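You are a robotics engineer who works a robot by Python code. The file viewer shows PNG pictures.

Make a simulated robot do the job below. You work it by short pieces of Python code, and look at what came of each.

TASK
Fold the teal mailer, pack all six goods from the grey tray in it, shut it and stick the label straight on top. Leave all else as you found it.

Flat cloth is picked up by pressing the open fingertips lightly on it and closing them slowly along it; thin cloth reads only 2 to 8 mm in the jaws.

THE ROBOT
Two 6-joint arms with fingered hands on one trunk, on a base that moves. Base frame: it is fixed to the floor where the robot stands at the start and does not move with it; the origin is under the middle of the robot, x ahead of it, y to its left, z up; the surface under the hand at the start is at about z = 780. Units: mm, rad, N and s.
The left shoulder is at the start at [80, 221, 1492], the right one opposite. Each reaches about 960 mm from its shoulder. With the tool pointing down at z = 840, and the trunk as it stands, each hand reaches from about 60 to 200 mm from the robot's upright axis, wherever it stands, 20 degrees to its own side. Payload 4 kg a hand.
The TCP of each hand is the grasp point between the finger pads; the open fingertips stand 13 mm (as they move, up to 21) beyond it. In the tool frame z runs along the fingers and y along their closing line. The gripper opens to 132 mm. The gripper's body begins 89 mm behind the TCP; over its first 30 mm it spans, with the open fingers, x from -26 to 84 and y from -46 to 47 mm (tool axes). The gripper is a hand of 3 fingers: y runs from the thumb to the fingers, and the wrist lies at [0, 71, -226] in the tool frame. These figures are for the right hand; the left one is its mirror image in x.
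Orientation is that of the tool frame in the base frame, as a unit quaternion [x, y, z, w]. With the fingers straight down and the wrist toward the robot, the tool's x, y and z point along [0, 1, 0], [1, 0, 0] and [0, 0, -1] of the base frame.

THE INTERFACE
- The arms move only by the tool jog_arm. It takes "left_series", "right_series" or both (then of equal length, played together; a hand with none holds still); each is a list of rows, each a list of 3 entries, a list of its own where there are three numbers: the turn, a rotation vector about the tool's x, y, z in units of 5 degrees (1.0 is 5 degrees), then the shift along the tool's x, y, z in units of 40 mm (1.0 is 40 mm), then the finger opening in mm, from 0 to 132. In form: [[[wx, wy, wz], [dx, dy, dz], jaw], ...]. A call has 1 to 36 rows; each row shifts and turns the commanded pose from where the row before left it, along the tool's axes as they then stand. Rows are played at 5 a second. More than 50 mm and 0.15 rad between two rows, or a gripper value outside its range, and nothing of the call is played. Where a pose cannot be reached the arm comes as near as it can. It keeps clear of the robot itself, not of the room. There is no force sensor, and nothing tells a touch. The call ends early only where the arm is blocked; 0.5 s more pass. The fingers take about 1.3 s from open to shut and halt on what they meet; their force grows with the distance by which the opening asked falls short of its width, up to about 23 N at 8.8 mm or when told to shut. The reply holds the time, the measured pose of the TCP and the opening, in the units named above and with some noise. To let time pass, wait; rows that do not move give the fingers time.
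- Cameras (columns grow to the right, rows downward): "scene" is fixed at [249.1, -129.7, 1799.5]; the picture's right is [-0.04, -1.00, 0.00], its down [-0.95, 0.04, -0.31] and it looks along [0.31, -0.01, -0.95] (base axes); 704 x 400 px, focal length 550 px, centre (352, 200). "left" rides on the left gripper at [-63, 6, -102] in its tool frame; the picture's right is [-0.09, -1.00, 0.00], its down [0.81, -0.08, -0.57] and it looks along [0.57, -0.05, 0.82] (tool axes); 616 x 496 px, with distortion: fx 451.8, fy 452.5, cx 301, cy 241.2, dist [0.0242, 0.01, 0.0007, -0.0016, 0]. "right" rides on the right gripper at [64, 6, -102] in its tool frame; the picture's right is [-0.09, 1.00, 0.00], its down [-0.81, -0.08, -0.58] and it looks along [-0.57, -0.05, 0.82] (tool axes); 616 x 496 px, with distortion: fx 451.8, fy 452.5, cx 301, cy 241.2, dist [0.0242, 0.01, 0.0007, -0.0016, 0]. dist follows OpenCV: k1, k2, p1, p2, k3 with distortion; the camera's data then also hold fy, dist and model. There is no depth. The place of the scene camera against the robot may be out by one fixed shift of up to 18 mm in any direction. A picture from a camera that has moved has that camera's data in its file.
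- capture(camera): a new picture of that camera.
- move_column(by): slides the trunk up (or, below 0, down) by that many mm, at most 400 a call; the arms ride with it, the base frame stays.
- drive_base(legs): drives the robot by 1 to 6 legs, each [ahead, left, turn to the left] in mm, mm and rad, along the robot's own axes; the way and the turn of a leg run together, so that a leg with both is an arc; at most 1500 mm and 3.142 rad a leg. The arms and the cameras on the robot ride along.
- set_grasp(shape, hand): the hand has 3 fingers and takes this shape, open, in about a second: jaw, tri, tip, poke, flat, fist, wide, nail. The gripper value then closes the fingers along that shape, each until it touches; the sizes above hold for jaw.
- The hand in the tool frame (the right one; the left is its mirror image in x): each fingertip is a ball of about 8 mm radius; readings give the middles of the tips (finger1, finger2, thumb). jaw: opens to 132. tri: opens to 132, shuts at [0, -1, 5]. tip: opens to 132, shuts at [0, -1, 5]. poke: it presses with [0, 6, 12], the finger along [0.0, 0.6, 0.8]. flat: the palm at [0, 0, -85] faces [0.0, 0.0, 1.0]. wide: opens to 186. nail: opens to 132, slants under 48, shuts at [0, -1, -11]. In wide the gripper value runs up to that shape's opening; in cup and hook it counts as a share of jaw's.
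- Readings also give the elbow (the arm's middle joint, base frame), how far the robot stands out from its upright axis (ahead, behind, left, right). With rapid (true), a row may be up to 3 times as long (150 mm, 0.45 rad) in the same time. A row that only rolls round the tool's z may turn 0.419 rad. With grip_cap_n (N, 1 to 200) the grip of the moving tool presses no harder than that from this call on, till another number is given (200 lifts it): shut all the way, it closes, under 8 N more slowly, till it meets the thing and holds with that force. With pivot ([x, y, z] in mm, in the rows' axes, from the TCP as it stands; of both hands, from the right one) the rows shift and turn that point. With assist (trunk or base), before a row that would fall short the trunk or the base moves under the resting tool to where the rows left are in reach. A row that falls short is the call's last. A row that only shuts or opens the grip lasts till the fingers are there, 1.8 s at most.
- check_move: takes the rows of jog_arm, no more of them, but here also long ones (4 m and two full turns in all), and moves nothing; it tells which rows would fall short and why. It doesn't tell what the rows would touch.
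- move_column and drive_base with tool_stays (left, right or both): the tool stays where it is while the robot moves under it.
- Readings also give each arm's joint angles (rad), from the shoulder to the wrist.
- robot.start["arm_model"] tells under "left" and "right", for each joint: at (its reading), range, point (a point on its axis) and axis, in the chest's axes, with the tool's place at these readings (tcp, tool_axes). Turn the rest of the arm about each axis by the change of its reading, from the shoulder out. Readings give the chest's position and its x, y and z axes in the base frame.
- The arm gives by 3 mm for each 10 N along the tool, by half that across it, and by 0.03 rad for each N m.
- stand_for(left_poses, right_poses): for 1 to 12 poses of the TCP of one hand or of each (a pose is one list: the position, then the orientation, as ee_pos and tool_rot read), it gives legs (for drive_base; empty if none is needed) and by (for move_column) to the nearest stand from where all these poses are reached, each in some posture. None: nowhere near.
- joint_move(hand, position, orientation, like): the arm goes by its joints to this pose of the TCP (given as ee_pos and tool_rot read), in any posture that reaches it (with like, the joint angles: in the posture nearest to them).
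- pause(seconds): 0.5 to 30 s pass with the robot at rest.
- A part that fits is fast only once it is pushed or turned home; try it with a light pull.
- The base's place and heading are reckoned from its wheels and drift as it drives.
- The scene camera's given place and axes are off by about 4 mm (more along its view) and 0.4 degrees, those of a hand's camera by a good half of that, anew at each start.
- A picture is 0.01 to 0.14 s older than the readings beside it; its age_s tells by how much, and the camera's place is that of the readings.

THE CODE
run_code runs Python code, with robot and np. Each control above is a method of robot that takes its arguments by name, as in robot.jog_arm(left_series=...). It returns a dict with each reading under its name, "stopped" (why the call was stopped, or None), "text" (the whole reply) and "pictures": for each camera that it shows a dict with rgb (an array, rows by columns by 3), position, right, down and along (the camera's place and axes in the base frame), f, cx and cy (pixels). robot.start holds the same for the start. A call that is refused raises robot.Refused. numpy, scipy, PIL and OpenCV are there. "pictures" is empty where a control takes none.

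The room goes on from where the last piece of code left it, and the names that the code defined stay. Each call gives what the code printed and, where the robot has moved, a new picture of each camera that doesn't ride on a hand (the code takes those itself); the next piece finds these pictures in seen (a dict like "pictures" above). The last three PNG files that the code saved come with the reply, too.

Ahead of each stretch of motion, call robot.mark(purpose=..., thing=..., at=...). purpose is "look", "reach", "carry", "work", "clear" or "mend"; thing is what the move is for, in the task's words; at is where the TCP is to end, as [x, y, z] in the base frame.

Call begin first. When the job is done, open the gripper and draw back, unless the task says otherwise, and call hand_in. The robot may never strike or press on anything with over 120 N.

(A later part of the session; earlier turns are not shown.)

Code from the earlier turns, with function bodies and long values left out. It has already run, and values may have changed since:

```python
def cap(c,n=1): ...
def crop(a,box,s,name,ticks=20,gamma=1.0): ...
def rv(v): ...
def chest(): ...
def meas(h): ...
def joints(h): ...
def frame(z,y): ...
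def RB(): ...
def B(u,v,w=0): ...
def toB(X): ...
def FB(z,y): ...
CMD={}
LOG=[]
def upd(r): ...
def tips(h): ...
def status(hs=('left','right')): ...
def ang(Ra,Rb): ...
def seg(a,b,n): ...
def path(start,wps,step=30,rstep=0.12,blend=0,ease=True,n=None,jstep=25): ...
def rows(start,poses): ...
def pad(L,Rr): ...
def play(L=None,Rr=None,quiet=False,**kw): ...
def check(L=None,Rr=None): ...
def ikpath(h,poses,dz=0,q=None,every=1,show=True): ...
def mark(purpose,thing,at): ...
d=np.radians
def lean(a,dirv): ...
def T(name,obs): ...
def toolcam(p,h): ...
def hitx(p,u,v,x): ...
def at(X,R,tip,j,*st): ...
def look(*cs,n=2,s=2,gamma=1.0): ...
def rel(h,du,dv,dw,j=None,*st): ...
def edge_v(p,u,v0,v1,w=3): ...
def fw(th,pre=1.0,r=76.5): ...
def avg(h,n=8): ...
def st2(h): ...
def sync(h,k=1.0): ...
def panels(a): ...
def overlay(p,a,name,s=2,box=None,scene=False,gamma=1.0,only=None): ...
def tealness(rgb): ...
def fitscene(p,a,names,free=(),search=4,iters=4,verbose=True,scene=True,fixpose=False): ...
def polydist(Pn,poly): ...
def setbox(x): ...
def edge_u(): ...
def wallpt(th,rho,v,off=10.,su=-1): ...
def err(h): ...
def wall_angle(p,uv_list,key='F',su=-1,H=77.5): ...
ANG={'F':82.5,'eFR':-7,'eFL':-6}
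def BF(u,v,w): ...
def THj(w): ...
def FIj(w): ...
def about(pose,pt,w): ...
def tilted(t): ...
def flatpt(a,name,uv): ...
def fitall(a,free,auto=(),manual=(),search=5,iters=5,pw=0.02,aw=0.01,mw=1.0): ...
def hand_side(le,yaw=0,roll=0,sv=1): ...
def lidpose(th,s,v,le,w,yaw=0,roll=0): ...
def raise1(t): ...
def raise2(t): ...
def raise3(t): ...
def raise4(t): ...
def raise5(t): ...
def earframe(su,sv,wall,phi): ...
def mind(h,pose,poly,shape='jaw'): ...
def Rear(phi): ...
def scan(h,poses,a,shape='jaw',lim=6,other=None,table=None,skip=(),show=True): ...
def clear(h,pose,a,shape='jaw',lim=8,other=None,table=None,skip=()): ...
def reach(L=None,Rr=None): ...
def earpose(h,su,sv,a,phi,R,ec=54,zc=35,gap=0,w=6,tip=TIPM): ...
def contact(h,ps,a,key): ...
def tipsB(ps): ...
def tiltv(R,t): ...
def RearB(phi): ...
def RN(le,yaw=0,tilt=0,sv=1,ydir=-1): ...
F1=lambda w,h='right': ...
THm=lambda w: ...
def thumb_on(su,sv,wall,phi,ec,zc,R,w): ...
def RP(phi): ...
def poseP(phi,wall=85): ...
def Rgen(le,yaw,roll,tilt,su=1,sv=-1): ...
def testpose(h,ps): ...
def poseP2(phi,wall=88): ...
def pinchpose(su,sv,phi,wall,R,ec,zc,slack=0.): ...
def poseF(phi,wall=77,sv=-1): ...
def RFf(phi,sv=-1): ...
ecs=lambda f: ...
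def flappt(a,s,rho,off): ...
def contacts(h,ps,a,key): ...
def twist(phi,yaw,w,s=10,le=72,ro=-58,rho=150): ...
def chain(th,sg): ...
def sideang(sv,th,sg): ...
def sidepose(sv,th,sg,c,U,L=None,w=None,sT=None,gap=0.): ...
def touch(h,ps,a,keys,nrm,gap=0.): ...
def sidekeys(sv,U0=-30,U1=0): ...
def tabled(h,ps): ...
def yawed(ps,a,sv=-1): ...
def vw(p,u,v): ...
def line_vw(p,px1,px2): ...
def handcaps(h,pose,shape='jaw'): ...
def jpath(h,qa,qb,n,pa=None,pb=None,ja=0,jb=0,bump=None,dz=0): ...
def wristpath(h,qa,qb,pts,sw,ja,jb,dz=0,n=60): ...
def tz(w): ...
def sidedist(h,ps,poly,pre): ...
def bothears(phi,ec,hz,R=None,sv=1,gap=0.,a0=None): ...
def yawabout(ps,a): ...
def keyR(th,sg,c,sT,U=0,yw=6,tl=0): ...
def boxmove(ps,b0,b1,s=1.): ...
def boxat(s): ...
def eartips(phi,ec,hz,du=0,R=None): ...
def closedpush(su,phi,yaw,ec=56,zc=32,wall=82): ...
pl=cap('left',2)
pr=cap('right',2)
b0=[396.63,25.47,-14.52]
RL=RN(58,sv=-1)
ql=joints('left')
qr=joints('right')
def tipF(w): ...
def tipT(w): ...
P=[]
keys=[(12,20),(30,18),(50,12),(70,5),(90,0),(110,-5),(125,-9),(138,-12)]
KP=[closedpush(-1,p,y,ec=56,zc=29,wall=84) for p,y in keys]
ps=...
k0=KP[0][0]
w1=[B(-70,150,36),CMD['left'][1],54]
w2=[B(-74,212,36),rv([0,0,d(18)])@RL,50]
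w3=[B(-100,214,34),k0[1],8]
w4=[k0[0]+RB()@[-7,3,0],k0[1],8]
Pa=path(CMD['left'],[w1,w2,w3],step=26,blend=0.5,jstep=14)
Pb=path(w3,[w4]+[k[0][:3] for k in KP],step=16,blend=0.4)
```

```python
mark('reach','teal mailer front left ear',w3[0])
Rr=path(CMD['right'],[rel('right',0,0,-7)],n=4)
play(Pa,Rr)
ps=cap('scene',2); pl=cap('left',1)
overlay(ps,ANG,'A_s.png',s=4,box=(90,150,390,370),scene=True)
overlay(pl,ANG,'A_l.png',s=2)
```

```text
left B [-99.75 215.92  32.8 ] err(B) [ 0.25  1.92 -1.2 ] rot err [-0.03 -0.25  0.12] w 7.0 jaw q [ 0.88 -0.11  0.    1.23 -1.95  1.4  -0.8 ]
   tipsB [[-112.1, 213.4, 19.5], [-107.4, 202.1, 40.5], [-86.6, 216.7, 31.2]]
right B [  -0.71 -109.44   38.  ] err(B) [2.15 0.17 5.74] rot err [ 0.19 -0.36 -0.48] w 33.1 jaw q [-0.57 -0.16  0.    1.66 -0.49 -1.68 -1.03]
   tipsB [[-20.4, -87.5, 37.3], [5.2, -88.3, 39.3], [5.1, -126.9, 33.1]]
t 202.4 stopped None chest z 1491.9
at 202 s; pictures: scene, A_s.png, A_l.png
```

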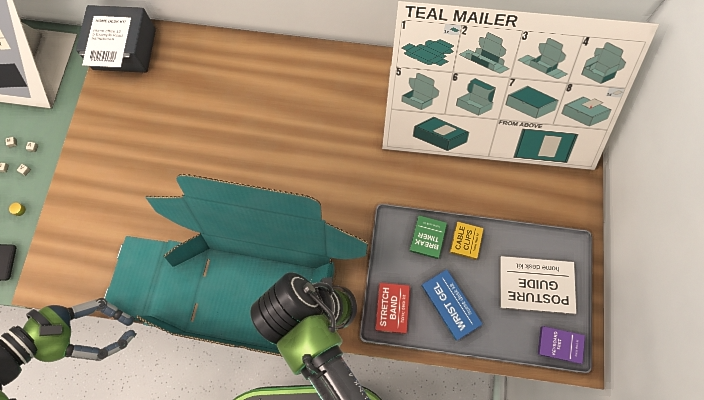

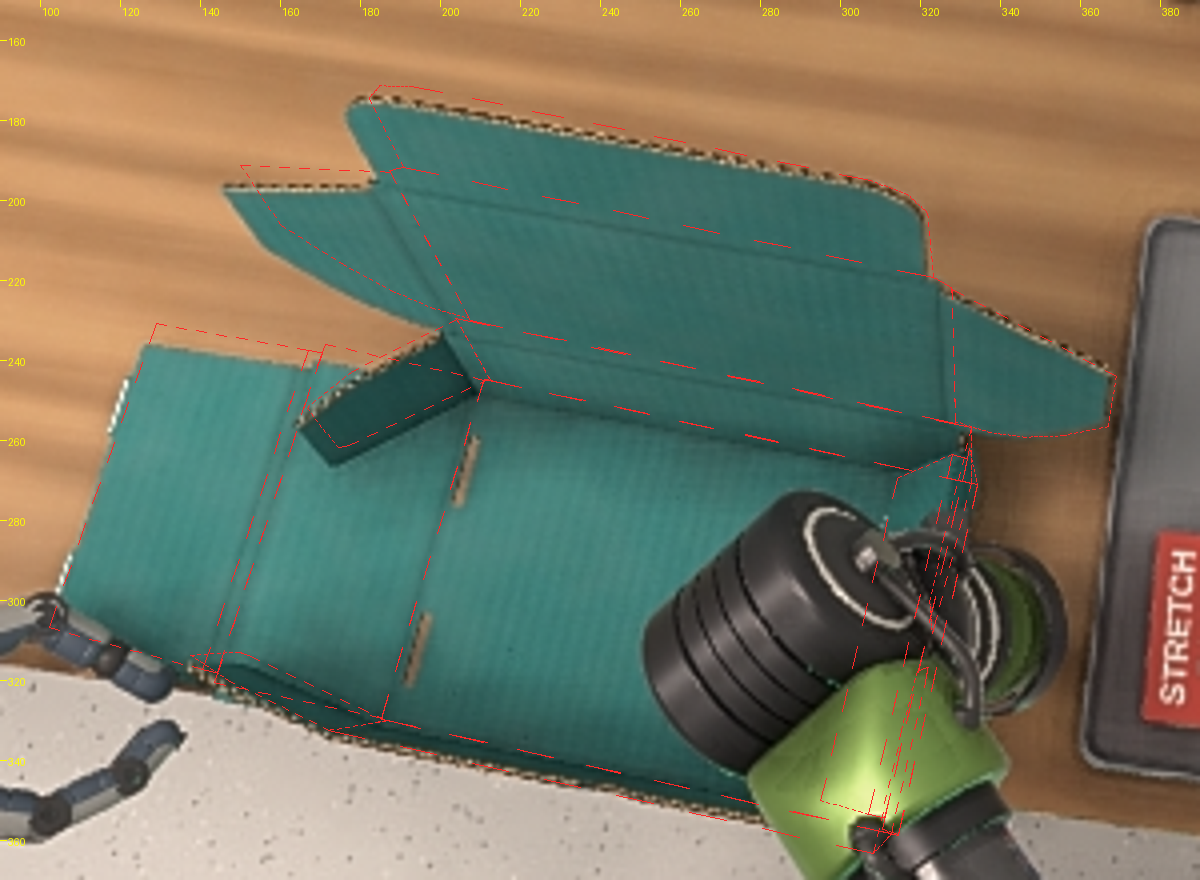

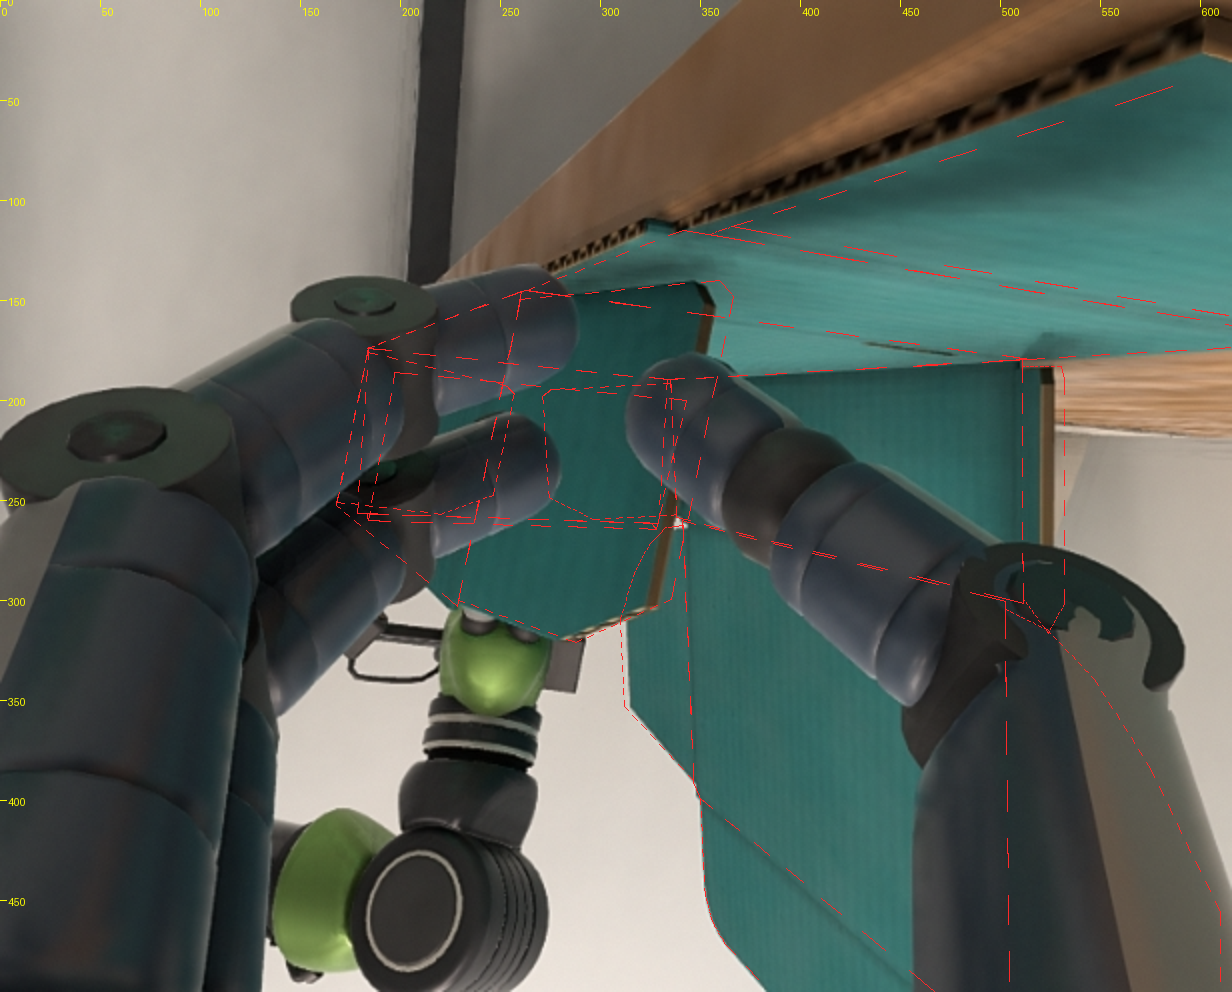

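```python
S=lambda x,y,box=(90,150),s=4:(box[0]+x/s,box[1]+y/s)
man=[(ps,True,'iL',(73.5,281),S(146,345)),(ps,True,'lid',(305,110),S(378,182)),(ps,True,'dL',(281,177.5),S(222,188)),(ps,True,'dR',(281,-177.5),S(1115,378)),
     (ps,True,'base',(80.5,120),S(477,392)),(ps,True,'eBL',(85.5,191.5),S(334,467)),(ps,True,'eBL',(138,191.5),S(297,428)),(ps,True,'lid',(305,-110),S(940,290)),
     (pl,False,'eFL',(-85.5,191.5),(706/2,288/2)),(pl,False,'eFL',(-138,191.5),(655/2,604/2)),(pl,False,'sL',(-81,199),(645/2,219/2))]
x,a2=fitall(ANG,['B','eBL','eFL','F','dR'],manual=man)
print(x,a2)
```

```text
fit [393.3  28.3 -13.4] {'B': 82.0, 'eBL': 43.3, 'eFL': 13.3, 'F': 84.4, 'dR': 10.2} n 0 rms 0.41 manual [-0.4 -1.  -0.2  0.7  1.2 -1.9 -2.  -0.2 -0.6 -0.5 -0.5 -0.   0.8 -0.   0.5  0.4  0.1  0.1 -0.1 -0.9 -0.8  0.4]
[393.28  28.34 -13.44  81.97  43.3   13.33  84.42  10.22] {'F': np.float64(84.42466626001557), 'eFR': 89.7, 'eFL': np.float64(13.333352244978785), 'B': np.float64(81.97183693860916), 'lid': 0.2, 'dR': np.float64(10.22119926567978), 'eBR': 90.9, 'eBL': np.float64(43.29876677527959), 'sR': 91, 'rR': 67, 'iR': 90}
at 202 s; pictures: none, as the robot has not moved
```

```python
setbox(x); ANG.update({k:float(v) for k,v in a2.items()}); RL=RN(58,sv=-1)
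KP=[closedpush(-1,p,y,ec=56,zc=29,wall=86) for p,y in [(13,20)]+keys[1:]]
k0=KP[0][0]; w4=[k0[0]+RB()@[-6,6,0],k0[1],8]
Pb=path(CMD['left'],[w4]+[k[0][:3] for k in KP],step=14,blend=0.4)
Pb=[[p[0]+np.array([0,0,1.0])-RB()@[0,1.5,0],p[1],CMD['left'][2]] for p in Pb]
print(len(Pb),reach(Pb))
mark('work','teal mailer front left ear',Pb[-1][0])
play(Pb); status(['right'])
ps=cap('scene',2); pl=cap('left',1)
a=dict(ANG,eFL=138,F=86)
overlay(ps,a,'A_s.png',s=4,box=(90,150,390,370),scene=True)
overlay(pl,a,'A_l.png',s=2)
```

```text
13 True
left B [-27.92  92.81  30.6 ] err(B) [ 0.35  0.87 -1.89] rot err [ 0.15 -0.08  0.38] w 7.0 jaw q [ 0.32  0.04  0.    1.07 -1.94  1.37 -0.81]
   tipsB [[-39.8, 97.2, 17.4], [-40.8, 84.6, 37.9], [-16.3, 86.6, 28.9]]
t 205.7 stopped None chest z 1491.9
right B [   1.24 -111.4    38.  ] err(B) [2.25 0.15 5.74] rot err [ 0.01 -0.19 -0.35] w 33.1 jaw q [-0.57 -0.16  0.    1.66 -0.49 -1.68 -1.03]
   tipsB [[-18.1, -89.2, 37.3], [7.5, -90.4, 39.2], [6.3, -127.7, 34.1]]
t 205.7 stopped None chest z 1491.9
at 206 s; pictures: scene, A_s.png, A_l.png
```

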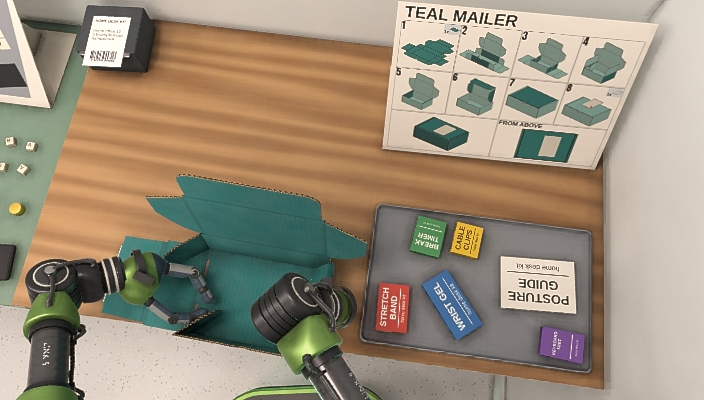

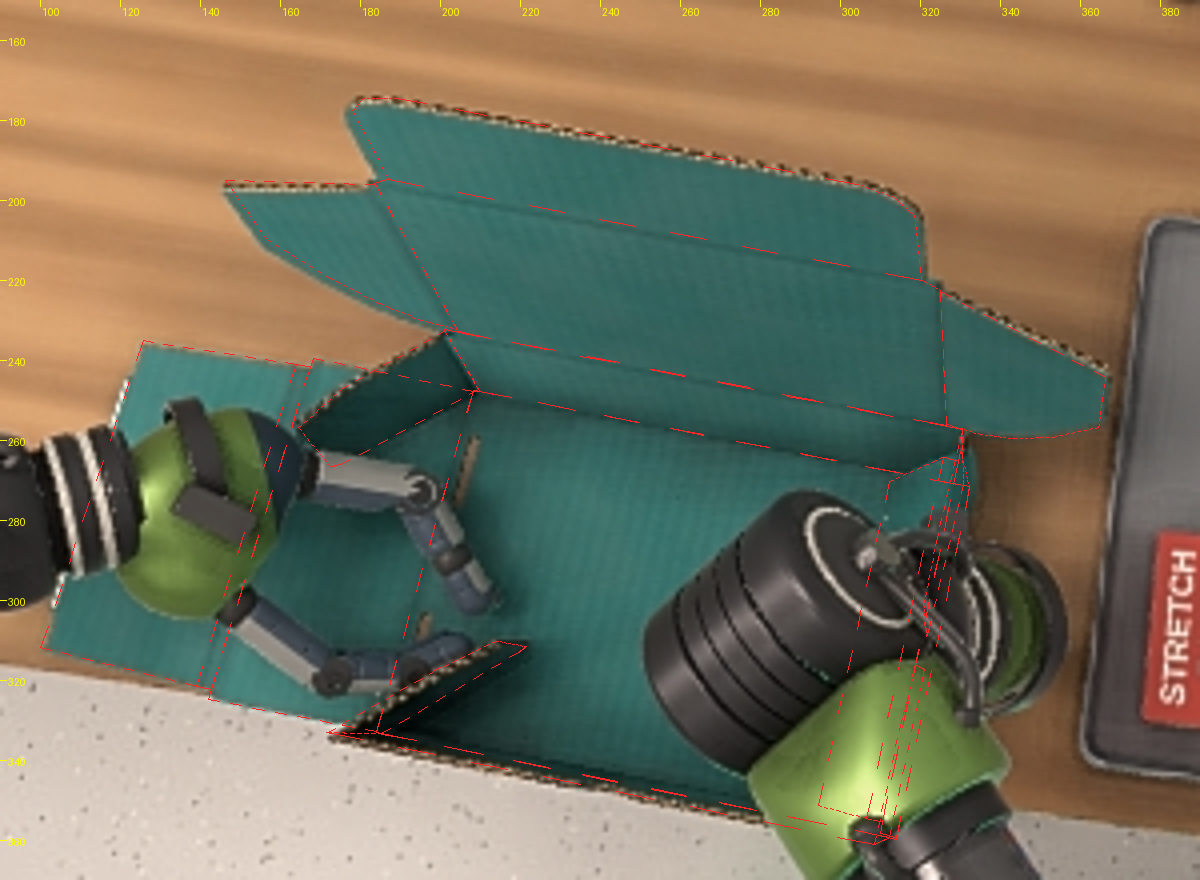

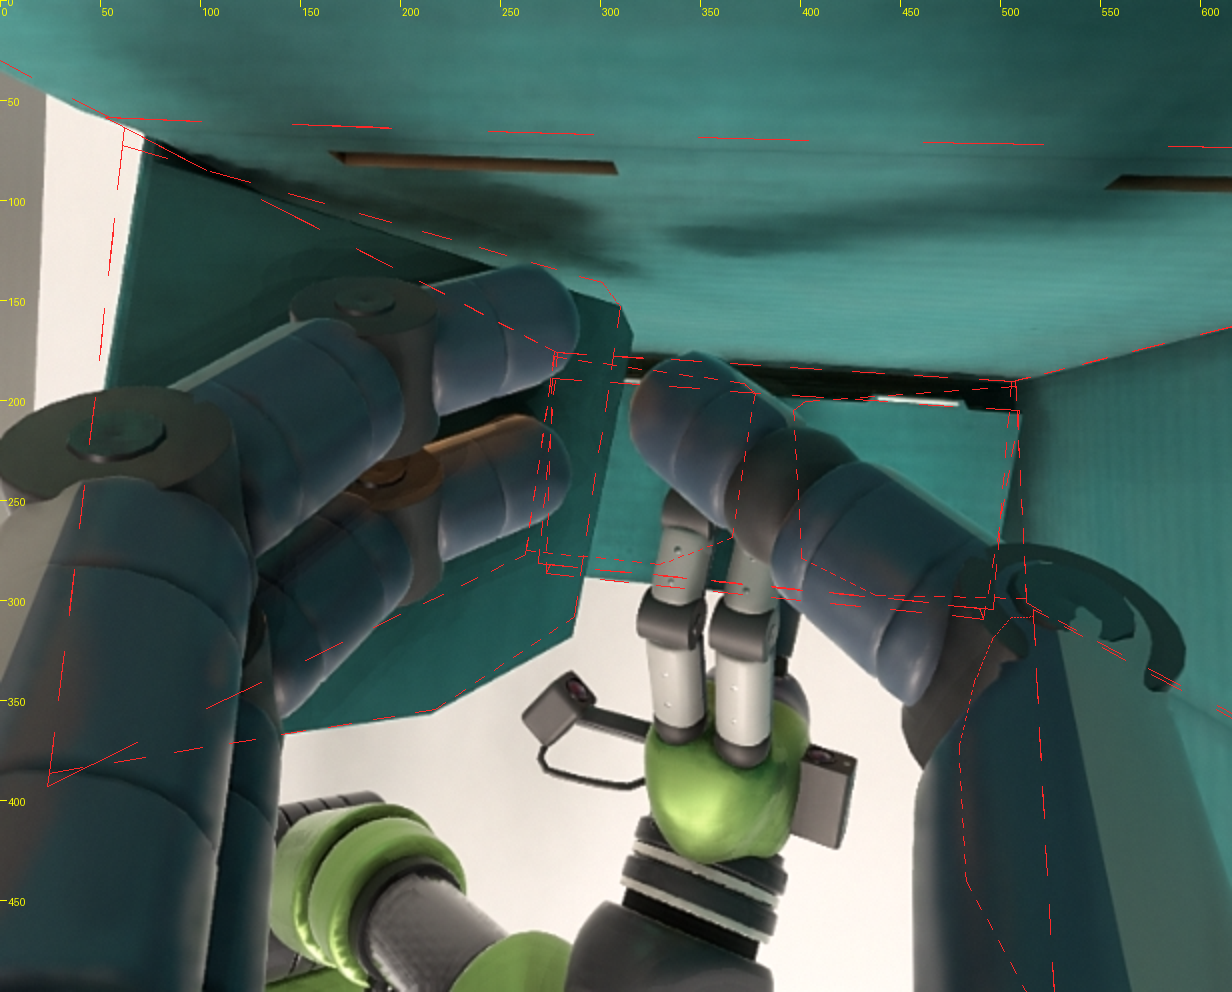

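```python
def bothears(phi,le,ec=57,zc=29,wall=82):
    a=dict(ANG,F=wall,B=wall,eFL=phi,eBL=phi); R=RN(le,sv=-1)
    o,s,e,n=earframe(1,1,wall,phi); q=o+e*ec+n*10; q=q+s*(zc-q[2])/s[2]
    w=2*q[0]-17
    return at(B(*q),R,tipT(w),w),a
for le in (58,48,40):
    for phi in (90,115,135,150,158):
        ps_,a=bothears(phi,le)
        print(le,phi,toB(ps_[0]),round(ps_[2]),contacts('left',ps_,a,'eFL'),contacts('left',ps_,a,'eBL'),clear('left',ps_,a,lim=6,table=-200,skip=('eFL','eBL'),other=('right',CMD['right'])))
```

```text
58 90 [ -0.5  130.82  31.38] 37 {'f1d': -6.1, 'f1m': 6.6, 'f2d': 6.6} {'thd': 0.0} []
58 115 [ -0.5  105.79  31.38] 39 {'f1d': -4.9, 'f1m': 1.3, 'f2d': 5.5, 'f2m': 11.6} {'thd': -0.0, 'thm': 9.5} []
58 135 [-0.5  87.58 31.38] 56 {'f1d': -3.1, 'f1m': -2.6, 'f2d': 3.9, 'f2m': 4.4} {'thd': 0.0, 'thm': 5.4} []
58 150 [-0.5  76.45 31.38] 77 {'f1d': -1.5, 'f1m': -1.8, 'f2d': 2.4, 'f2m': 2.1} {'thd': -0.0, 'thm': 4.3} []
58 158 [-0.5  71.71 31.38] 90 {'f1d': -0.6, 'f1m': -0.3, 'f2d': 1.6, 'f2m': 1.9} {'thd': 0.0, 'thm': 4.5} []
48 90 [ -0.5  130.34  32.01] 37 {'f1d': -7.7, 'f1m': 3.2, 'f2d': 8.4} {'thd': 0.0} []
48 115 [ -0.5  105.32  32.01] 39 {'f1d': -6.4, 'f1m': -1.7, 'f2d': 7.1, 'f2m': 11.8} {'thd': -0.0, 'thm': 8.0} []
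48 135 [-0.5  87.11 32.01] 56 {'f1d': -4.4, 'f1m': -4.9, 'f1p': 11.4, 'f2d': 5.2, 'f2m': 4.7} {'thd': 0.0, 'thm': 4.4} []
48 150 [-0.5  75.98 32.01] 77 {'f1d': -2.5, 'f1m': -3.4, 'f1p': 12.0, 'f2d': 3.4, 'f2m': 2.5} {'thd': -0.0, 'thm': 3.7} []
48 158 [-0.5  71.24 32.01] 90 {'f1d': -1.3, 'f1m': -1.4, 'f2d': 2.4, 'f2m': 2.3} {'thd': 0.0, 'thm': 4.1} []
40 90 [ -0.5  129.89  32.45] 37 {'f1d': -8.8, 'f1m': 0.4, 'f2d': 9.6} {'thd': 0.0, 'thm': 10.2} []
40 115 [ -0.5  104.87  32.45] 39 {'f1d': -7.5, 'f1m': -4.2, 'f1p': 11.8, 'f2d': 8.3, 'f2m': 11.5} {'thd': -0.0, 'thm': 6.5} []
40 135 [-0.5  86.66 32.45] 56 {'f1d': -5.3, 'f1m': -6.8, 'f1p': 7.5, 'f2d': 6.2, 'f2m': 4.6} {'thd': 0.0, 'thm': 3.3, 'thp': 10.5} []
40 150 [-0.5  75.53 32.45] 77 {'f1d': -3.2, 'f1m': -4.8, 'f1p': 9.4, 'f2d': 4.2, 'f2m': 2.6} {'thd': -0.0, 'thm': 3.1, 'thp': 10.5} []
40 158 [-0.5  70.79 32.45] 90 {'f1d': -1.9, 'f1m': -2.4, 'f2d': 3.0, 'f2m': 2.5} {'thd': 0.0, 'thm': 3.7} []
at 206 s; pictures: none, as the robot has not moved
```

```python
ANG.update(eFL=72,F=83)
RL=RN(60,sv=-1); Y=lambda y:rv([0,0,d(y)])@RL
wps=[[B(-25,120,32),Y(-4),8],[B(-22,150,33),Y(0),8],[B(-8,192,34),RL,20],[B(24,194,33),RL,50]]
Pa=path(CMD['left'],wps,step=26,blend=0.5,jstep=18)
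scan('left',Pa[3:],ANG,lim=8,table=-200)
wb=[[B(16,168,32),RL,50],[B(6,156,32),RL,50],[B(1,144,32),RL,50],[B(1,130,32),RL,50],[B(1,106,32),RL,50],[B(1,87,32),RL,57],[B(0.5,75,32),RL,77],[B(0,71,32),RL,91]]
Pb=path(wps[-1],wb,step=15,blend=0.4,jstep=12)
def earangle(ps_,key,a):
    for phi in np.arange(175,0,-1.):
        c=contacts('left',ps_,dict(a,**{key:phi}),key)
        if c and min(c.values())<=0: return phi,min(c,key=c.get)
for p in Pb: print(toB(p[0]),round(p[2]),earangle(p,'eFL',ANG),earangle(p,'eBL',ANG),clear('left',p,ANG,lim=6,table=-200,skip=('eFL','eBL')))
ikpath('left',Pa+Pb); print(reach(Pa+Pb),len(Pa),len(Pb))
```

```text
left near: []
[ 21.92 187.26  32.74] 50 None (np.float64(31.0), 'thd') []
[ 17.77 173.77  32.22] 50 (np.float64(57.0), 'f1d') (np.float64(40.0), 'thd') []
[ 10.82 161.79  32.  ] 50 (np.float64(68.0), 'f1d') (np.float64(54.0), 'thd') []
[  3.47 149.92  32.  ] 50 (np.float64(76.0), 'f1d') (np.float64(68.0), 'thd') []
[  1.   136.29  32.  ] 50 (np.float64(90.0), 'f1d') (np.float64(83.0), 'thd') []
[  1.   122.17  32.  ] 50 (np.float64(105.0), 'f1d') (np.float64(100.0), 'thd') []
[  1.   108.05  32.  ] 50 (np.float64(119.0), 'f1d') (np.float64(116.0), 'thd') []
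[ 1.   93.93 32.  ] 54 (np.float64(132.0), 'f1d') (np.float64(130.0), 'thd') []
[ 0.86 83.55 32.  ] 63 (np.float64(142.0), 'f1m') (np.float64(141.0), 'thd') []
[ 0.57 76.86 32.  ] 74 (np.float64(150.0), 'f1m') (np.float64(149.0), 'thd') []
[ 0.2  72.61 32.  ] 85 (np.float64(156.0), 'f1m') (np.float64(156.0), 'thd') []
[-0. 71. 32.] 91 (np.float64(159.0), 'f1d') (np.float64(159.0), 'thd') []
left ik err max 0.0 at 12 min [ 0.27 -0.01  0.    0.68 -1.93  1.16 -0.9 ] max [ 0.54  0.31  0.    1.09 -1.82  1.38 -0.73] end [ 0.27 -0.01  0.    1.09 -1.82  1.16 -0.73]
True 7 12
at 206 s; pictures: scene
```

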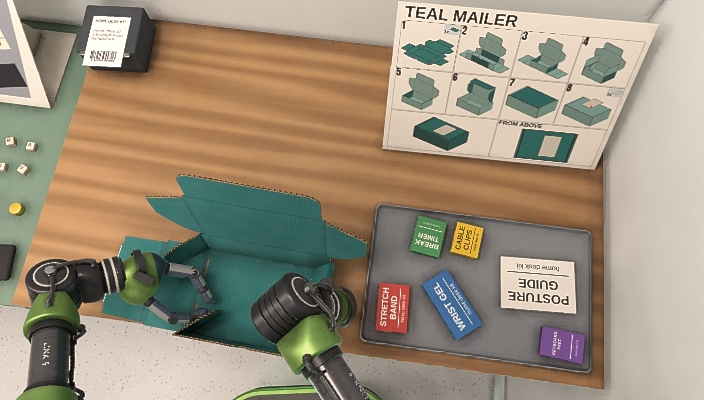

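```python
mark('reach','teal mailer back left ear',Pa[-1][0])
play(Pa)
ps=cap('scene',2); pl=cap('left',1)
overlay(ps,ANG,'A_s.png',s=4,box=(90,150,390,370),scene=True)
overlay(pl,ANG,'A_l.png',s=2)
```

```text
left B [ 24.17 194.92  32.5 ] err(B) [ 0.17  0.92 -0.5 ] rot err [-0.15 -0.28 -0.01] w 47.8 jaw q [ 0.51  0.29  0.    0.7  -1.89  1.34 -0.89]
   tipsB [[-7.8, 196.7, 19.9], [-9.1, 184.0, 39.9], [58.7, 190.5, 30.3]]
t 207.6 stopped None chest z 1491.9
at 208 s; pictures: scene, A_s.png, A_l.png
```

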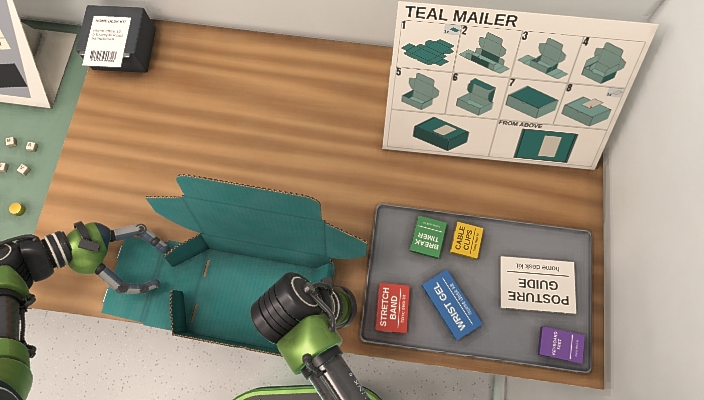

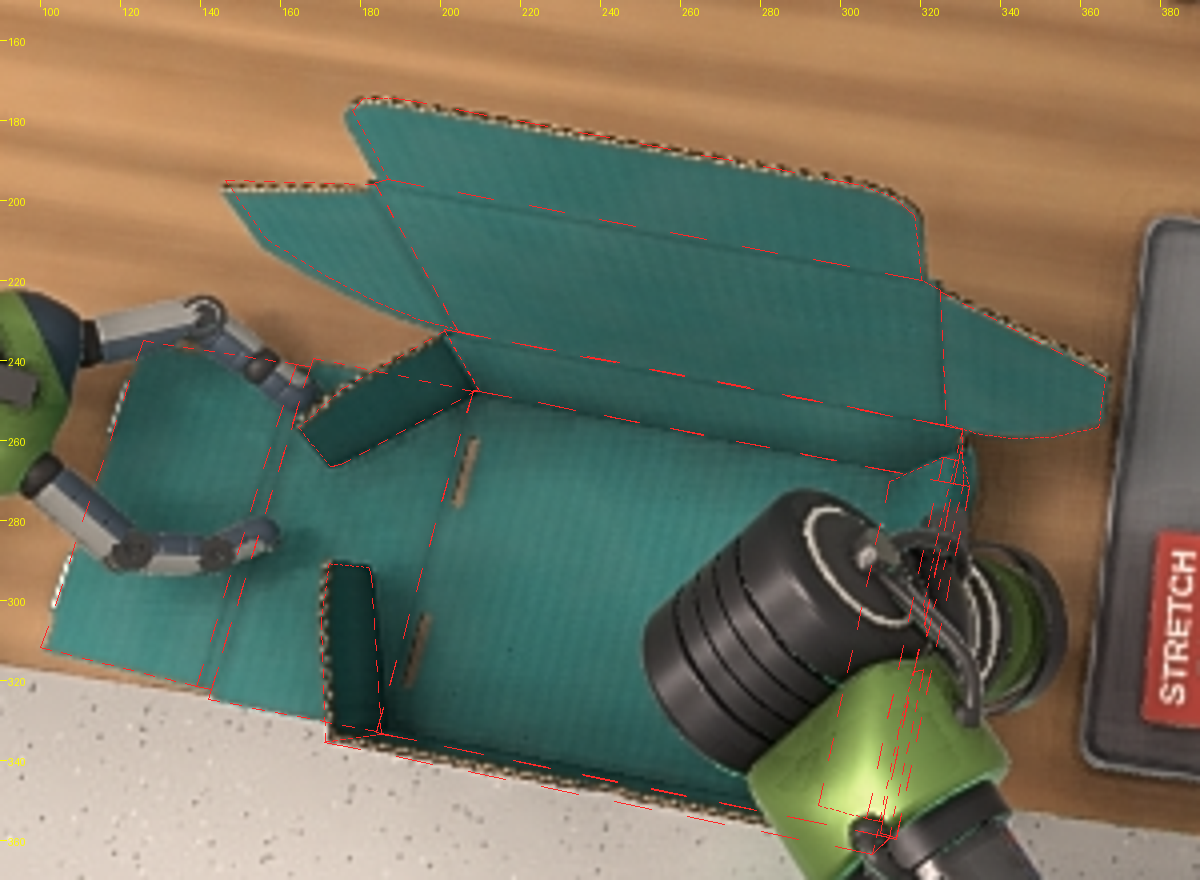

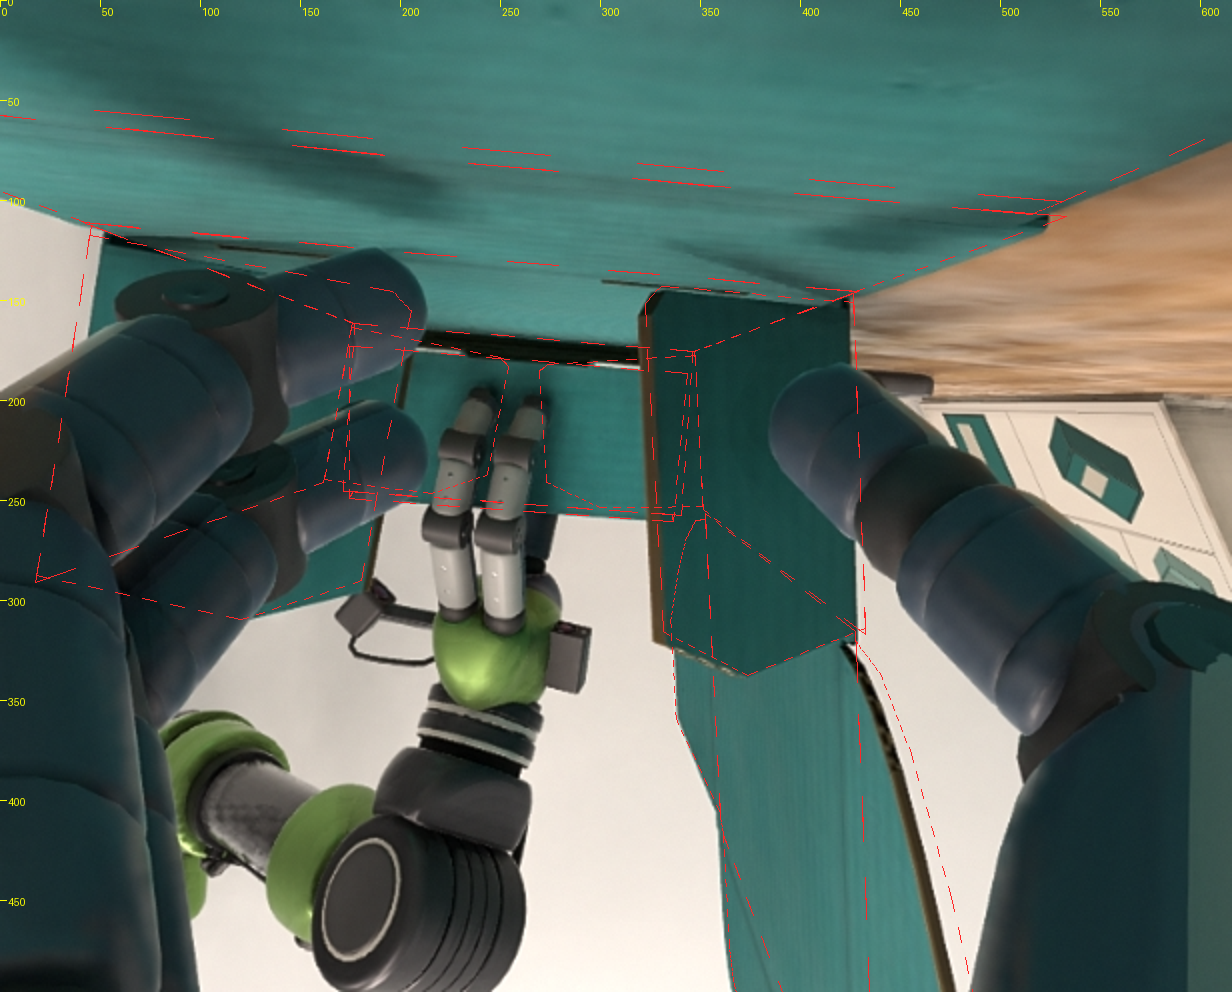

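```python
mark('work','teal mailer left ears',Pb[-1][0])
play(Pb[:6])
ps=cap('scene',2)
overlay(ps,dict(ANG,eFL=105,eBL=100),'A_s.png',s=4,box=(90,150,390,370),scene=True)
```

```text
left B [ -0.02 124.05  31.5 ] err(B) [-1.02  1.88 -0.5 ] rot err [ 0.01 -0.08 -0.02] w 50.9 jaw q [ 0.4   0.07  0.    1.01 -1.86  1.28 -0.78]
   tipsB [[-33.0, 126.7, 18.7], [-32.6, 113.9, 38.8], [34.2, 120.7, 29.1]]
t 209.9 stopped None chest z 1491.9
at 210 s; pictures: scene, A_s.png
```

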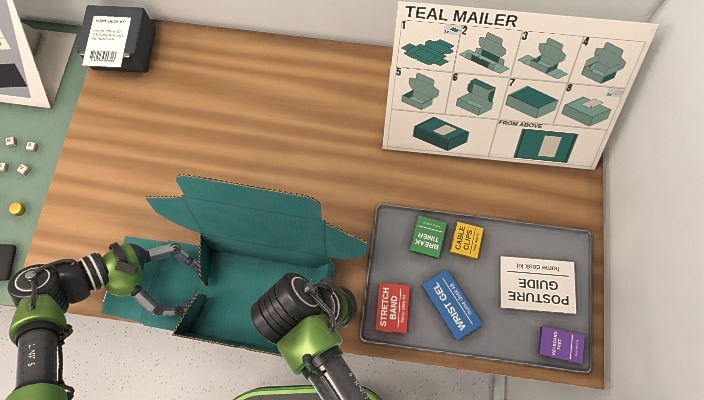

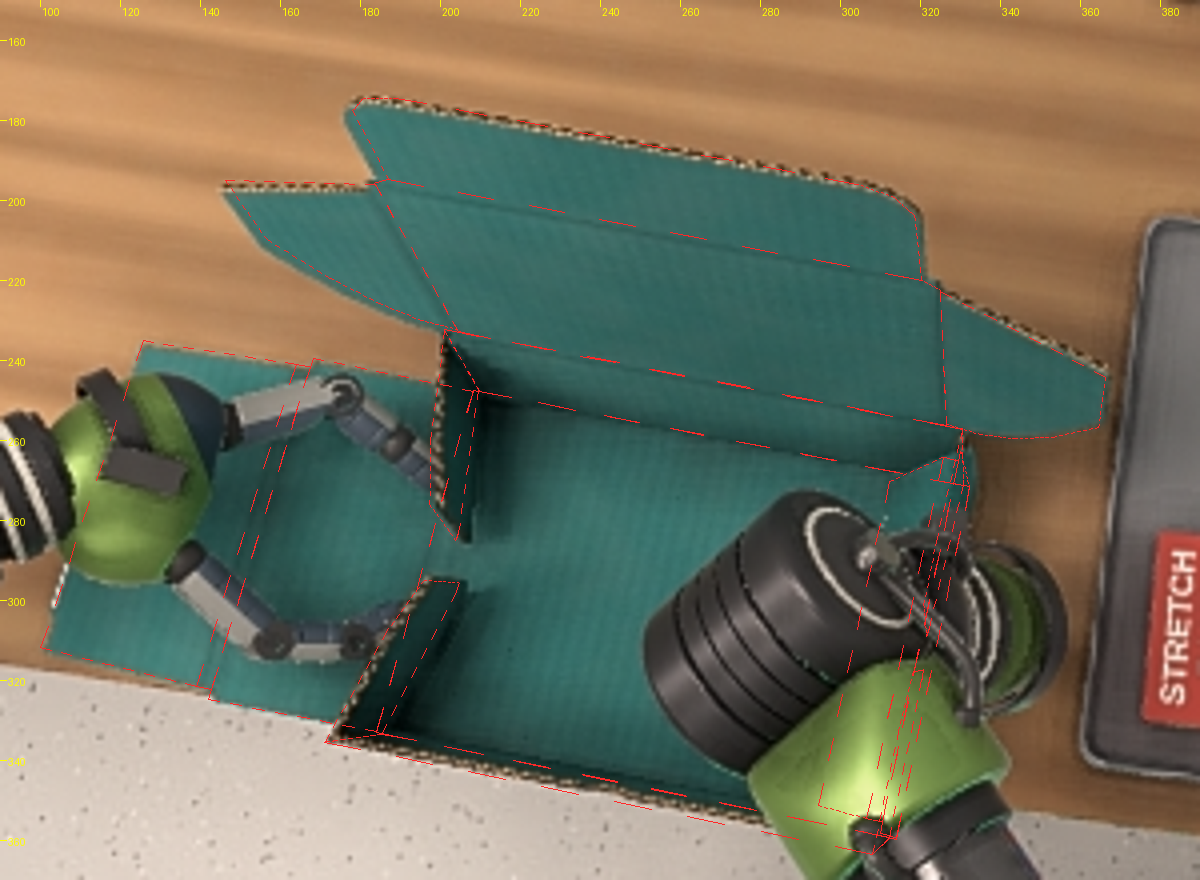

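```python
Pc=[[p[0]+RB()@[1,-1,0.5],p[1],p[2]-1] for p in Pb[6:]]
play(Pc)
ps=cap('scene',2); pl=cap('left',1)
a=dict(ANG,eFL=157,eBL=157)
overlay(ps,a,'A_s.png',s=4,box=(90,150,390,370),scene=True)
overlay(pl,a,'A_l.png',s=2)
```

```text
left B [ 0.61 70.23 32.5 ] err(B) [-0.39  0.23  0.  ] rot err [ 0.01 -0.08 -0.02] w 91.6 jaw q [ 0.27 -0.01  0.    1.1  -1.82  1.16 -0.73]
   tipsB [[-50.2, 71.0, 19.6], [-55.1, 59.6, 40.2], [56.6, 66.5, 30.3]]
t 212.0 stopped None chest z 1491.9
at 213 s; pictures: scene, A_s.png, A_l.png
```

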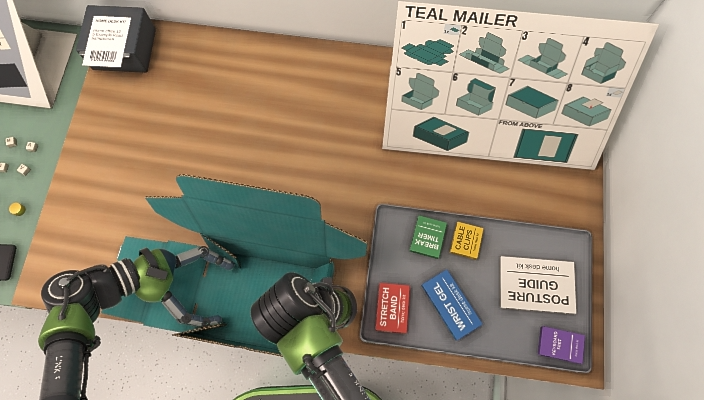

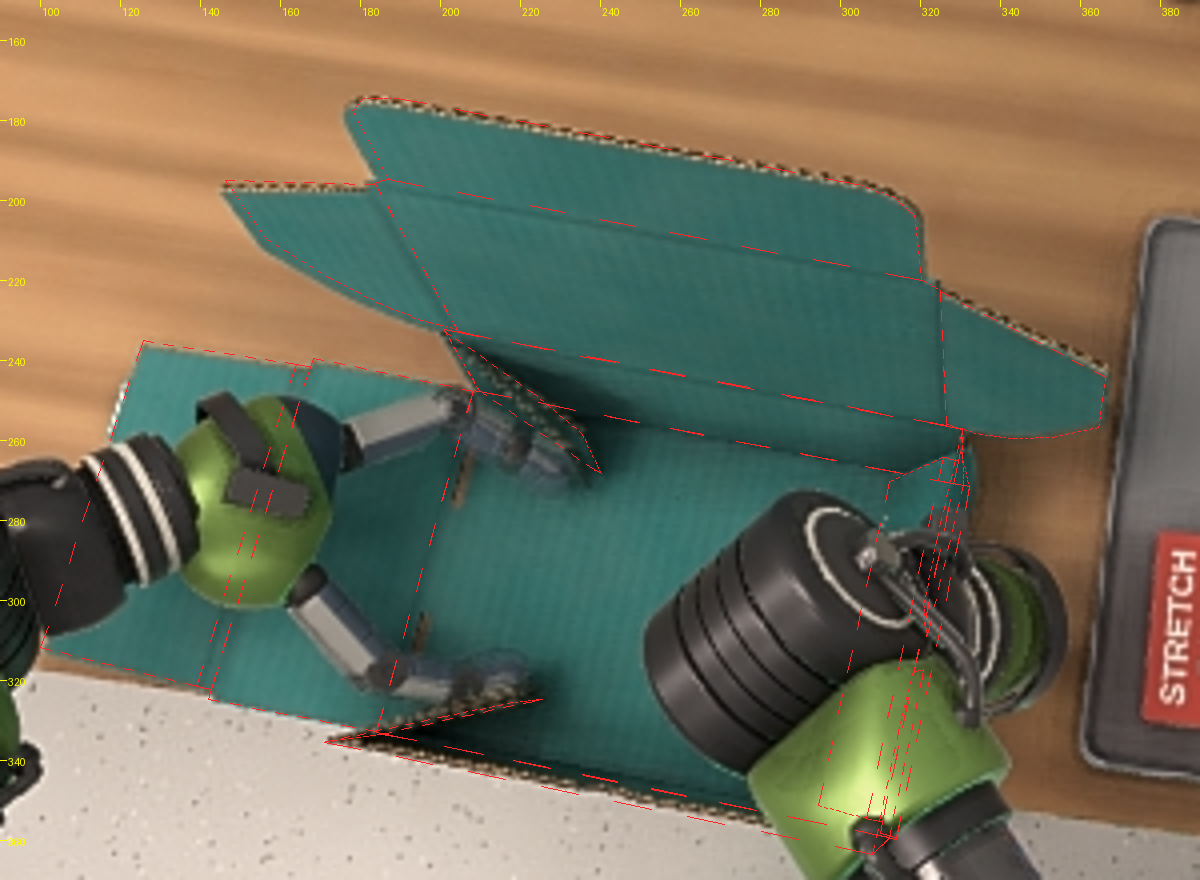

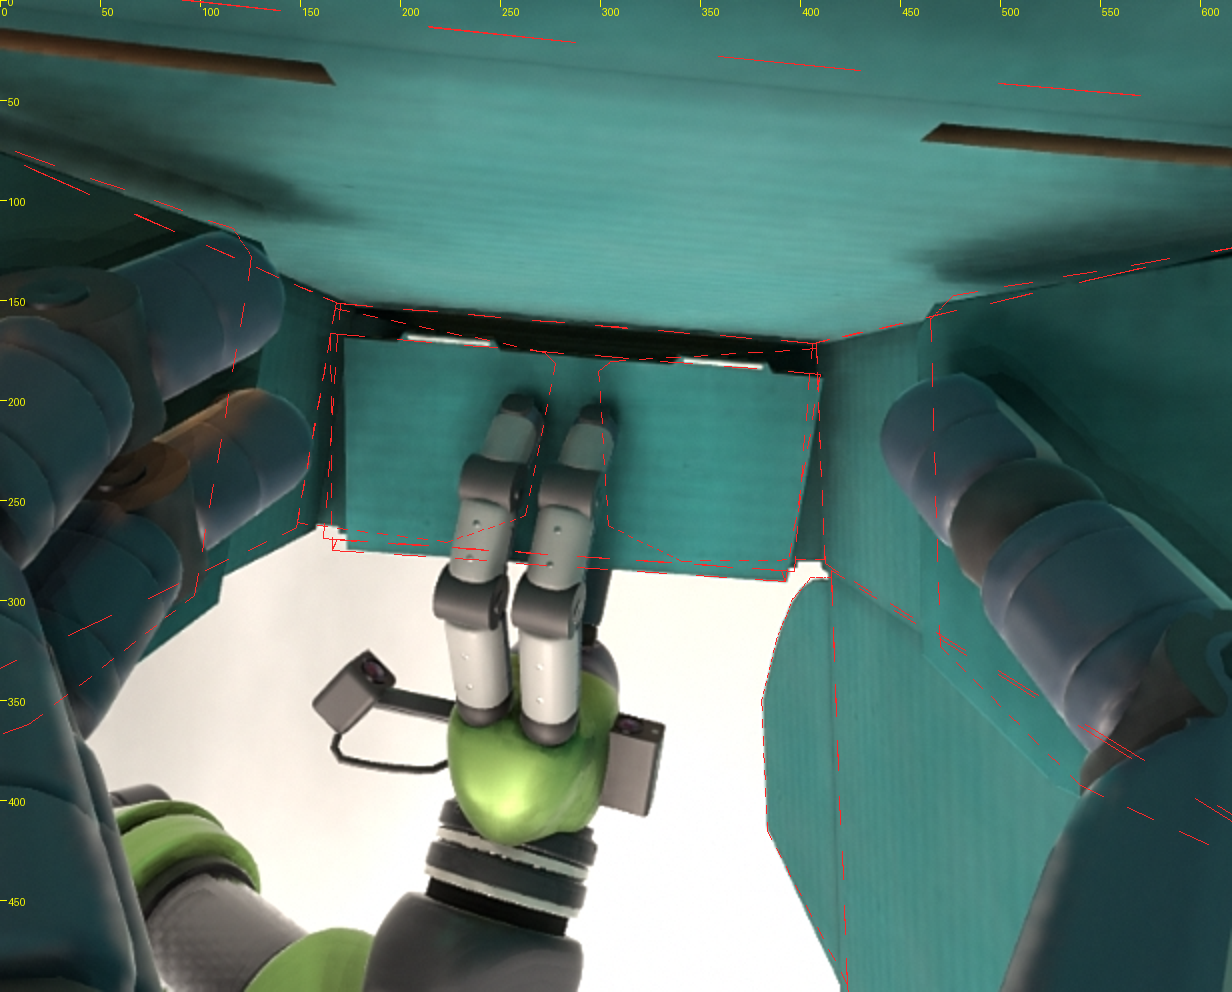

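```python
print([l for l in LOG if 'click' in l.lower()][:1])
print(LOG[-1])
ANG.update(eFL=89,eBL=91,F=84)
RW=RN(60,sv=-1)
for v0 in (104,108,112):
    for wd,a in ((186,ANG),(176,dict(ANG,F=86,B=86)),(168,dict(ANG,F=90,B=90)),(163,dict(ANG,F=90,B=90))):
        print(v0,wd,clear('left',[B(0.5,v0,44),RW,wd],a,lim=5,table=-200))
print(clear('right',CMD['right'],dict(ANG,B=92,F=92),lim=25,skip=('iR','sR','rR','eFR','eBR','base')))
for k in [(90,138,46,36),(90,158,47,33),(90,172,50,28),(90,180,51,28)]:
    p=keyR(*k,U=0,yw=0); print(k,toB(p[0]),round(p[2],1),np.round(tipsB(p),1).tolist(),clear('right',p,dict(ANG,B=92,F=92,**sideang(-1,k[0],k[1])),lim=12,skip=('iR','sR','base')))
    ikpath('right',[p])
```

```text
[]
t: 212.0
left_ee_pos: [410.2, 97.1, 812.5]
left_tool_rot: [-0.536, 0.68, -0.31, -0.392]
left_width: 91.6
left_shape: jaw
left_fingertips: [[-11.5, 50.8, 5.8], [12.1, 55.7, 5.3], [-0.1, -56.0, 4.3]]
left_joint angles: [0.265, -0.014, 0.0, 1.103, -1.817, 1.164, -0.735]
left_elbow: [110.9, 226.5, 1117.0]
right_ee_pos: [368.6, -79.7, 817.8]
right_tool_rot: [-0.026, 0.995, 0.091, 0.044]
right_width: 33.1
right_shape: jaw
right_fingertips: [[12.4, 26.4, 4.2], [-11.9, 18.2, 3.1], [0.0, -17.5, 0.9]]
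right_joint angles: [-0.569, -0.162, 0.0, 1.655, -0.492, -1.682, -1.03]
right_elbow: [59.5, -233.6, 1114.4]
left joints allow a turn about the tool's z of: [1.047, -3.142]
trunk travel left (down, up): [-744.0, 96.0]
robot x, y, heading: [2.0, -1.8, -0.002]
stands out: [497.0, 290.0, 363.0, 319.0]
chest position: [0.4, -0.1, 1491.9]
chest axes: [[1.0, 0.0, -0.0003], [0.0, 1.0, -0.0003], [0.0003, 0.0003, 1.0]]
104 186 [(-5.0, 'f1m', 'F'), (-5.0, 'f1m', 'eFL'), (-3.7, 'f1d', 'F'), (-3.7, 'f1d', 'eFL'), (0.6, 'thd', 'B'), (0.6, 'thd', 'eBL'), (1.7, 'thm', 'B'), (1.7, 'thm', 'eBL')]
104 176 [(-8.0, 'f1m', 'F'), (-8.0, 'f1m', 'eFL'), (-6.6, 'f1d', 'F'), (-6.6, 'f1d', 'eFL'), (-1.4, 'thd', 'B'), (-1.4, 'thd', 'eBL'), (-0.7, 'thm', 'B'), (-0.7, 'thm', 'eBL')]
104 168 [(-8.3, 'f1m', 'F'), (-8.3, 'f1m', 'eFL'), (-6.6, 'f1d', 'F'), (-6.6, 'f1d', 'eFL'), (-2.4, 'thd', 'B'), (-2.4, 'thd', 'eBL'), (-2.3, 'thm', 'B'), (-2.3, 'thm', 'eBL')]
104 163 [(-10.4, 'f1m', 'F'), (-10.1, 'f1m', 'eFL'), (-8.7, 'f1d', 'F'), (-8.4, 'f1d', 'eFL'), (-5.0, 'thd', 'B'), (-5.0, 'thd', 'eBL'), (-4.4, 'thm', 'B'), (-4.4, 'thm', 'eBL')]
108 186 [(-1.3, 'f1m', 'F'), (-1.3, 'f1m', 'eFL'), (-1.1, 'f1d', 'F'), (-1.1, 'f1d', 'eFL'), (3.1, 'thd', 'B'), (3.1, 'thd', 'eBL')]
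108 176 [(-4.3, 'f1d', 'F'), (-4.3, 'f1d', 'eFL'), (-4.2, 'f1m', 'F'), (-4.2, 'f1m', 'eFL'), (0.9, 'thd', 'B'), (0.9, 'thd', 'eBL'), (3.1, 'thm', 'B'), (3.1, 'thm', 'eBL')]
108 168 [(-5.7, 'f1m', 'F'), (-5.7, 'f1m', 'eFL'), (-4.6, 'f1d', 'F'), (-4.6, 'f1d', 'eFL'), (-0.3, 'thd', 'B'), (-0.3, 'thd', 'eBL'), (1.3, 'thm', 'B'), (1.3, 'thm', 'eBL')]
108 163 [(-7.6, 'f1m', 'F'), (-7.6, 'f1m', 'eFL'), (-7.0, 'f1d', 'F'), (-7.0, 'f1d', 'eFL'), (-3.0, 'thd', 'B'), (-3.0, 'thd', 'eBL'), (-1.1, 'f2d', 'F'), (-1.1, 'f2d', 'eFL')]
112 186 [(1.4, 'f1d', 'F'), (1.4, 'f1d', 'eFL'), (2.6, 'f1m', 'F'), (2.6, 'f1m', 'eFL')]
112 176 [(-2.0, 'f1d', 'F'), (-2.0, 'f1d', 'eFL'), (-0.2, 'f1m', 'F'), (-0.2, 'f1m', 'eFL'), (3.2, 'thd', 'B'), (3.2, 'thd', 'eBL')]
112 168 [(-2.5, 'f1d', 'F'), (-2.5, 'f1d', 'eFL'), (-2.0, 'f1m', 'F'), (-2.0, 'f1m', 'eFL'), (1.8, 'thd', 'B'), (1.8, 'thd', 'eBL'), (3.8, 'f2d', 'F'), (3.8, 'f2d', 'eFL')]
112 163 [(-5.1, 'f1d', 'F'), (-5.1, 'f1d', 'eFL'), (-3.6, 'f1m', 'F'), (-3.6, 'f1m', 'eFL'), (-1.0, 'thd', 'B'), (-1.0, 'thd', 'eBL'), (0.9, 'f2d', 'F'), (0.9, 'f2d', 'eFL')]
[]
(90, 138, 46, 36) [  -0.   -103.95   51.18] 40.0 [[-12.0, -76.0, 55.0], [12.0, -76.0, 55.0], [0.0, -130.0, 38.0]] [(3.6, 'thd', 'eFR'), (5.1, 'thd', 'eBR'), (6.7, 'wrist', 'tuck')]
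right ik err max 0.0 at 0 min [-0.47 -0.14  0.    1.68 -0.3  -1.79 -0.9 ] max [-0.47 -0.14  0.    1.68 -0.3  -1.79 -0.9 ] end [-0.47 -0.14  0.    1.68 -0.3  -1.79 -0.9 ]
(90, 158, 47, 33) [   0.   -108.79   43.13] 26.7 [[-12.0, -87.0, 42.0], [12.0, -87.0, 42.0], [-0.0, -130.0, 35.0]] [(3.6, 'thd', 'eFR'), (5.0, 'thd', 'eBR'), (6.8, 'wrist', 'tuck')]
right ik err max 0.0 at 0 min [-0.53 -0.08  0.    1.59 -0.39 -1.88 -0.85] max [-0.53 -0.08  0.    1.59 -0.39 -1.88 -0.85] end [-0.53 -0.08  0.    1.59 -0.39 -1.88 -0.85]
(90, 172, 50, 28) [   0.   -113.42   36.16] 16.3 [[-12.0, -97.0, 33.0], [12.0, -97.0, 33.0], [0.0, -130.0, 30.0]] [(3.6, 'thd', 'eFR'), (5.1, 'thd', 'eBR'), (7.2, 'wrist', 'tuck'), (9.8, 'f2d', 'eBR'), (11.2, 'f1d', 'eFR')]
right ik err max 0.0 at 0 min [-0.56 -0.05  0.    1.53 -0.43 -1.9  -0.84] max [-0.56 -0.05  0.    1.53 -0.43 -1.9  -0.84] end [-0.56 -0.05  0.    1.53 -0.43 -1.9  -0.84]
(90, 180, 51, 28) [   0.   -116.35   34.5 ] 9.3 [[-12.0, -104.0, 30.0], [12.0, -104.0, 30.0], [0.0, -130.0, 30.0]] [(2.9, 'f2d', 'eBR'), (3.5, 'thd', 'eFR'), (4.4, 'f1d', 'eFR'), (5.0, 'thd', 'eBR'), (7.5, 'wrist', 'tuck'), (11.6, 'f1d', 'eBR'), (11.9, 'wrist', 'lid')]
right ik err max 0.0 at 0 min [-0.59 -0.01  0.    1.46 -0.49 -1.96 -0.82] max [-0.59 -0.01  0.    1.46 -0.49 -1.96 -0.82] end [-0.59 -0.01  0.    1.46 -0.49 -1.96 -0.82]
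at 213 s; pictures: none, as the robot has not moved
```

```python
w1=[B(0,110,35),RW,90]; w2=[B(-1.5,143,44),RW,100]
Pa=path(CMD['left'],[w1,w2],step=24,blend=0.5)
Pa=[[p[0],p[1],CMD['left'][2] if toB(p[0])[1]<125 else p[2]] for p in Pa]
mark('reach','teal mailer front and back walls',B(-1.5,111,44))
play(Pa,quiet=True)
r=upd(robot.set_grasp(shape='wide',hand='left')); CMD['left'][2]=186.; status()
ps=cap('scene',2); pl=cap('left',1)
overlay(ps,ANG,'A_s.png',s=4,box=(90,150,390,370),scene=True)
overlay(pl,ANG,'A_l.png',s=2)
```

```text
left B [ -0.64 146.01  42.7 ] err(B) [ 0.86  3.01 -1.3 ] rot err [ 0.01 -0.08 -0.02] w 185.1 wide q [ 0.45  0.08  0.    1.03 -1.89  1.33 -0.76]
   tipsB [[-102.6, 162.4, 38.6], [-101.1, 149.7, 57.7], [100.6, 157.1, 48.9]]
right B [   1.24 -111.4    37.8 ] err(B) [2.25 0.15 5.54] rot err [ 0.37 -0.19 -0.46] w 33.1 jaw q [-0.57 -0.16  0.    1.66 -0.49 -1.68 -1.03]
   tipsB [[-18.0, -89.1, 37.3], [7.5, -90.4, 39.1], [6.3, -127.7, 33.8]]
t 215.6 stopped None chest z 1491.9
at 216 s; pictures: scene, A_s.png, A_l.png
```

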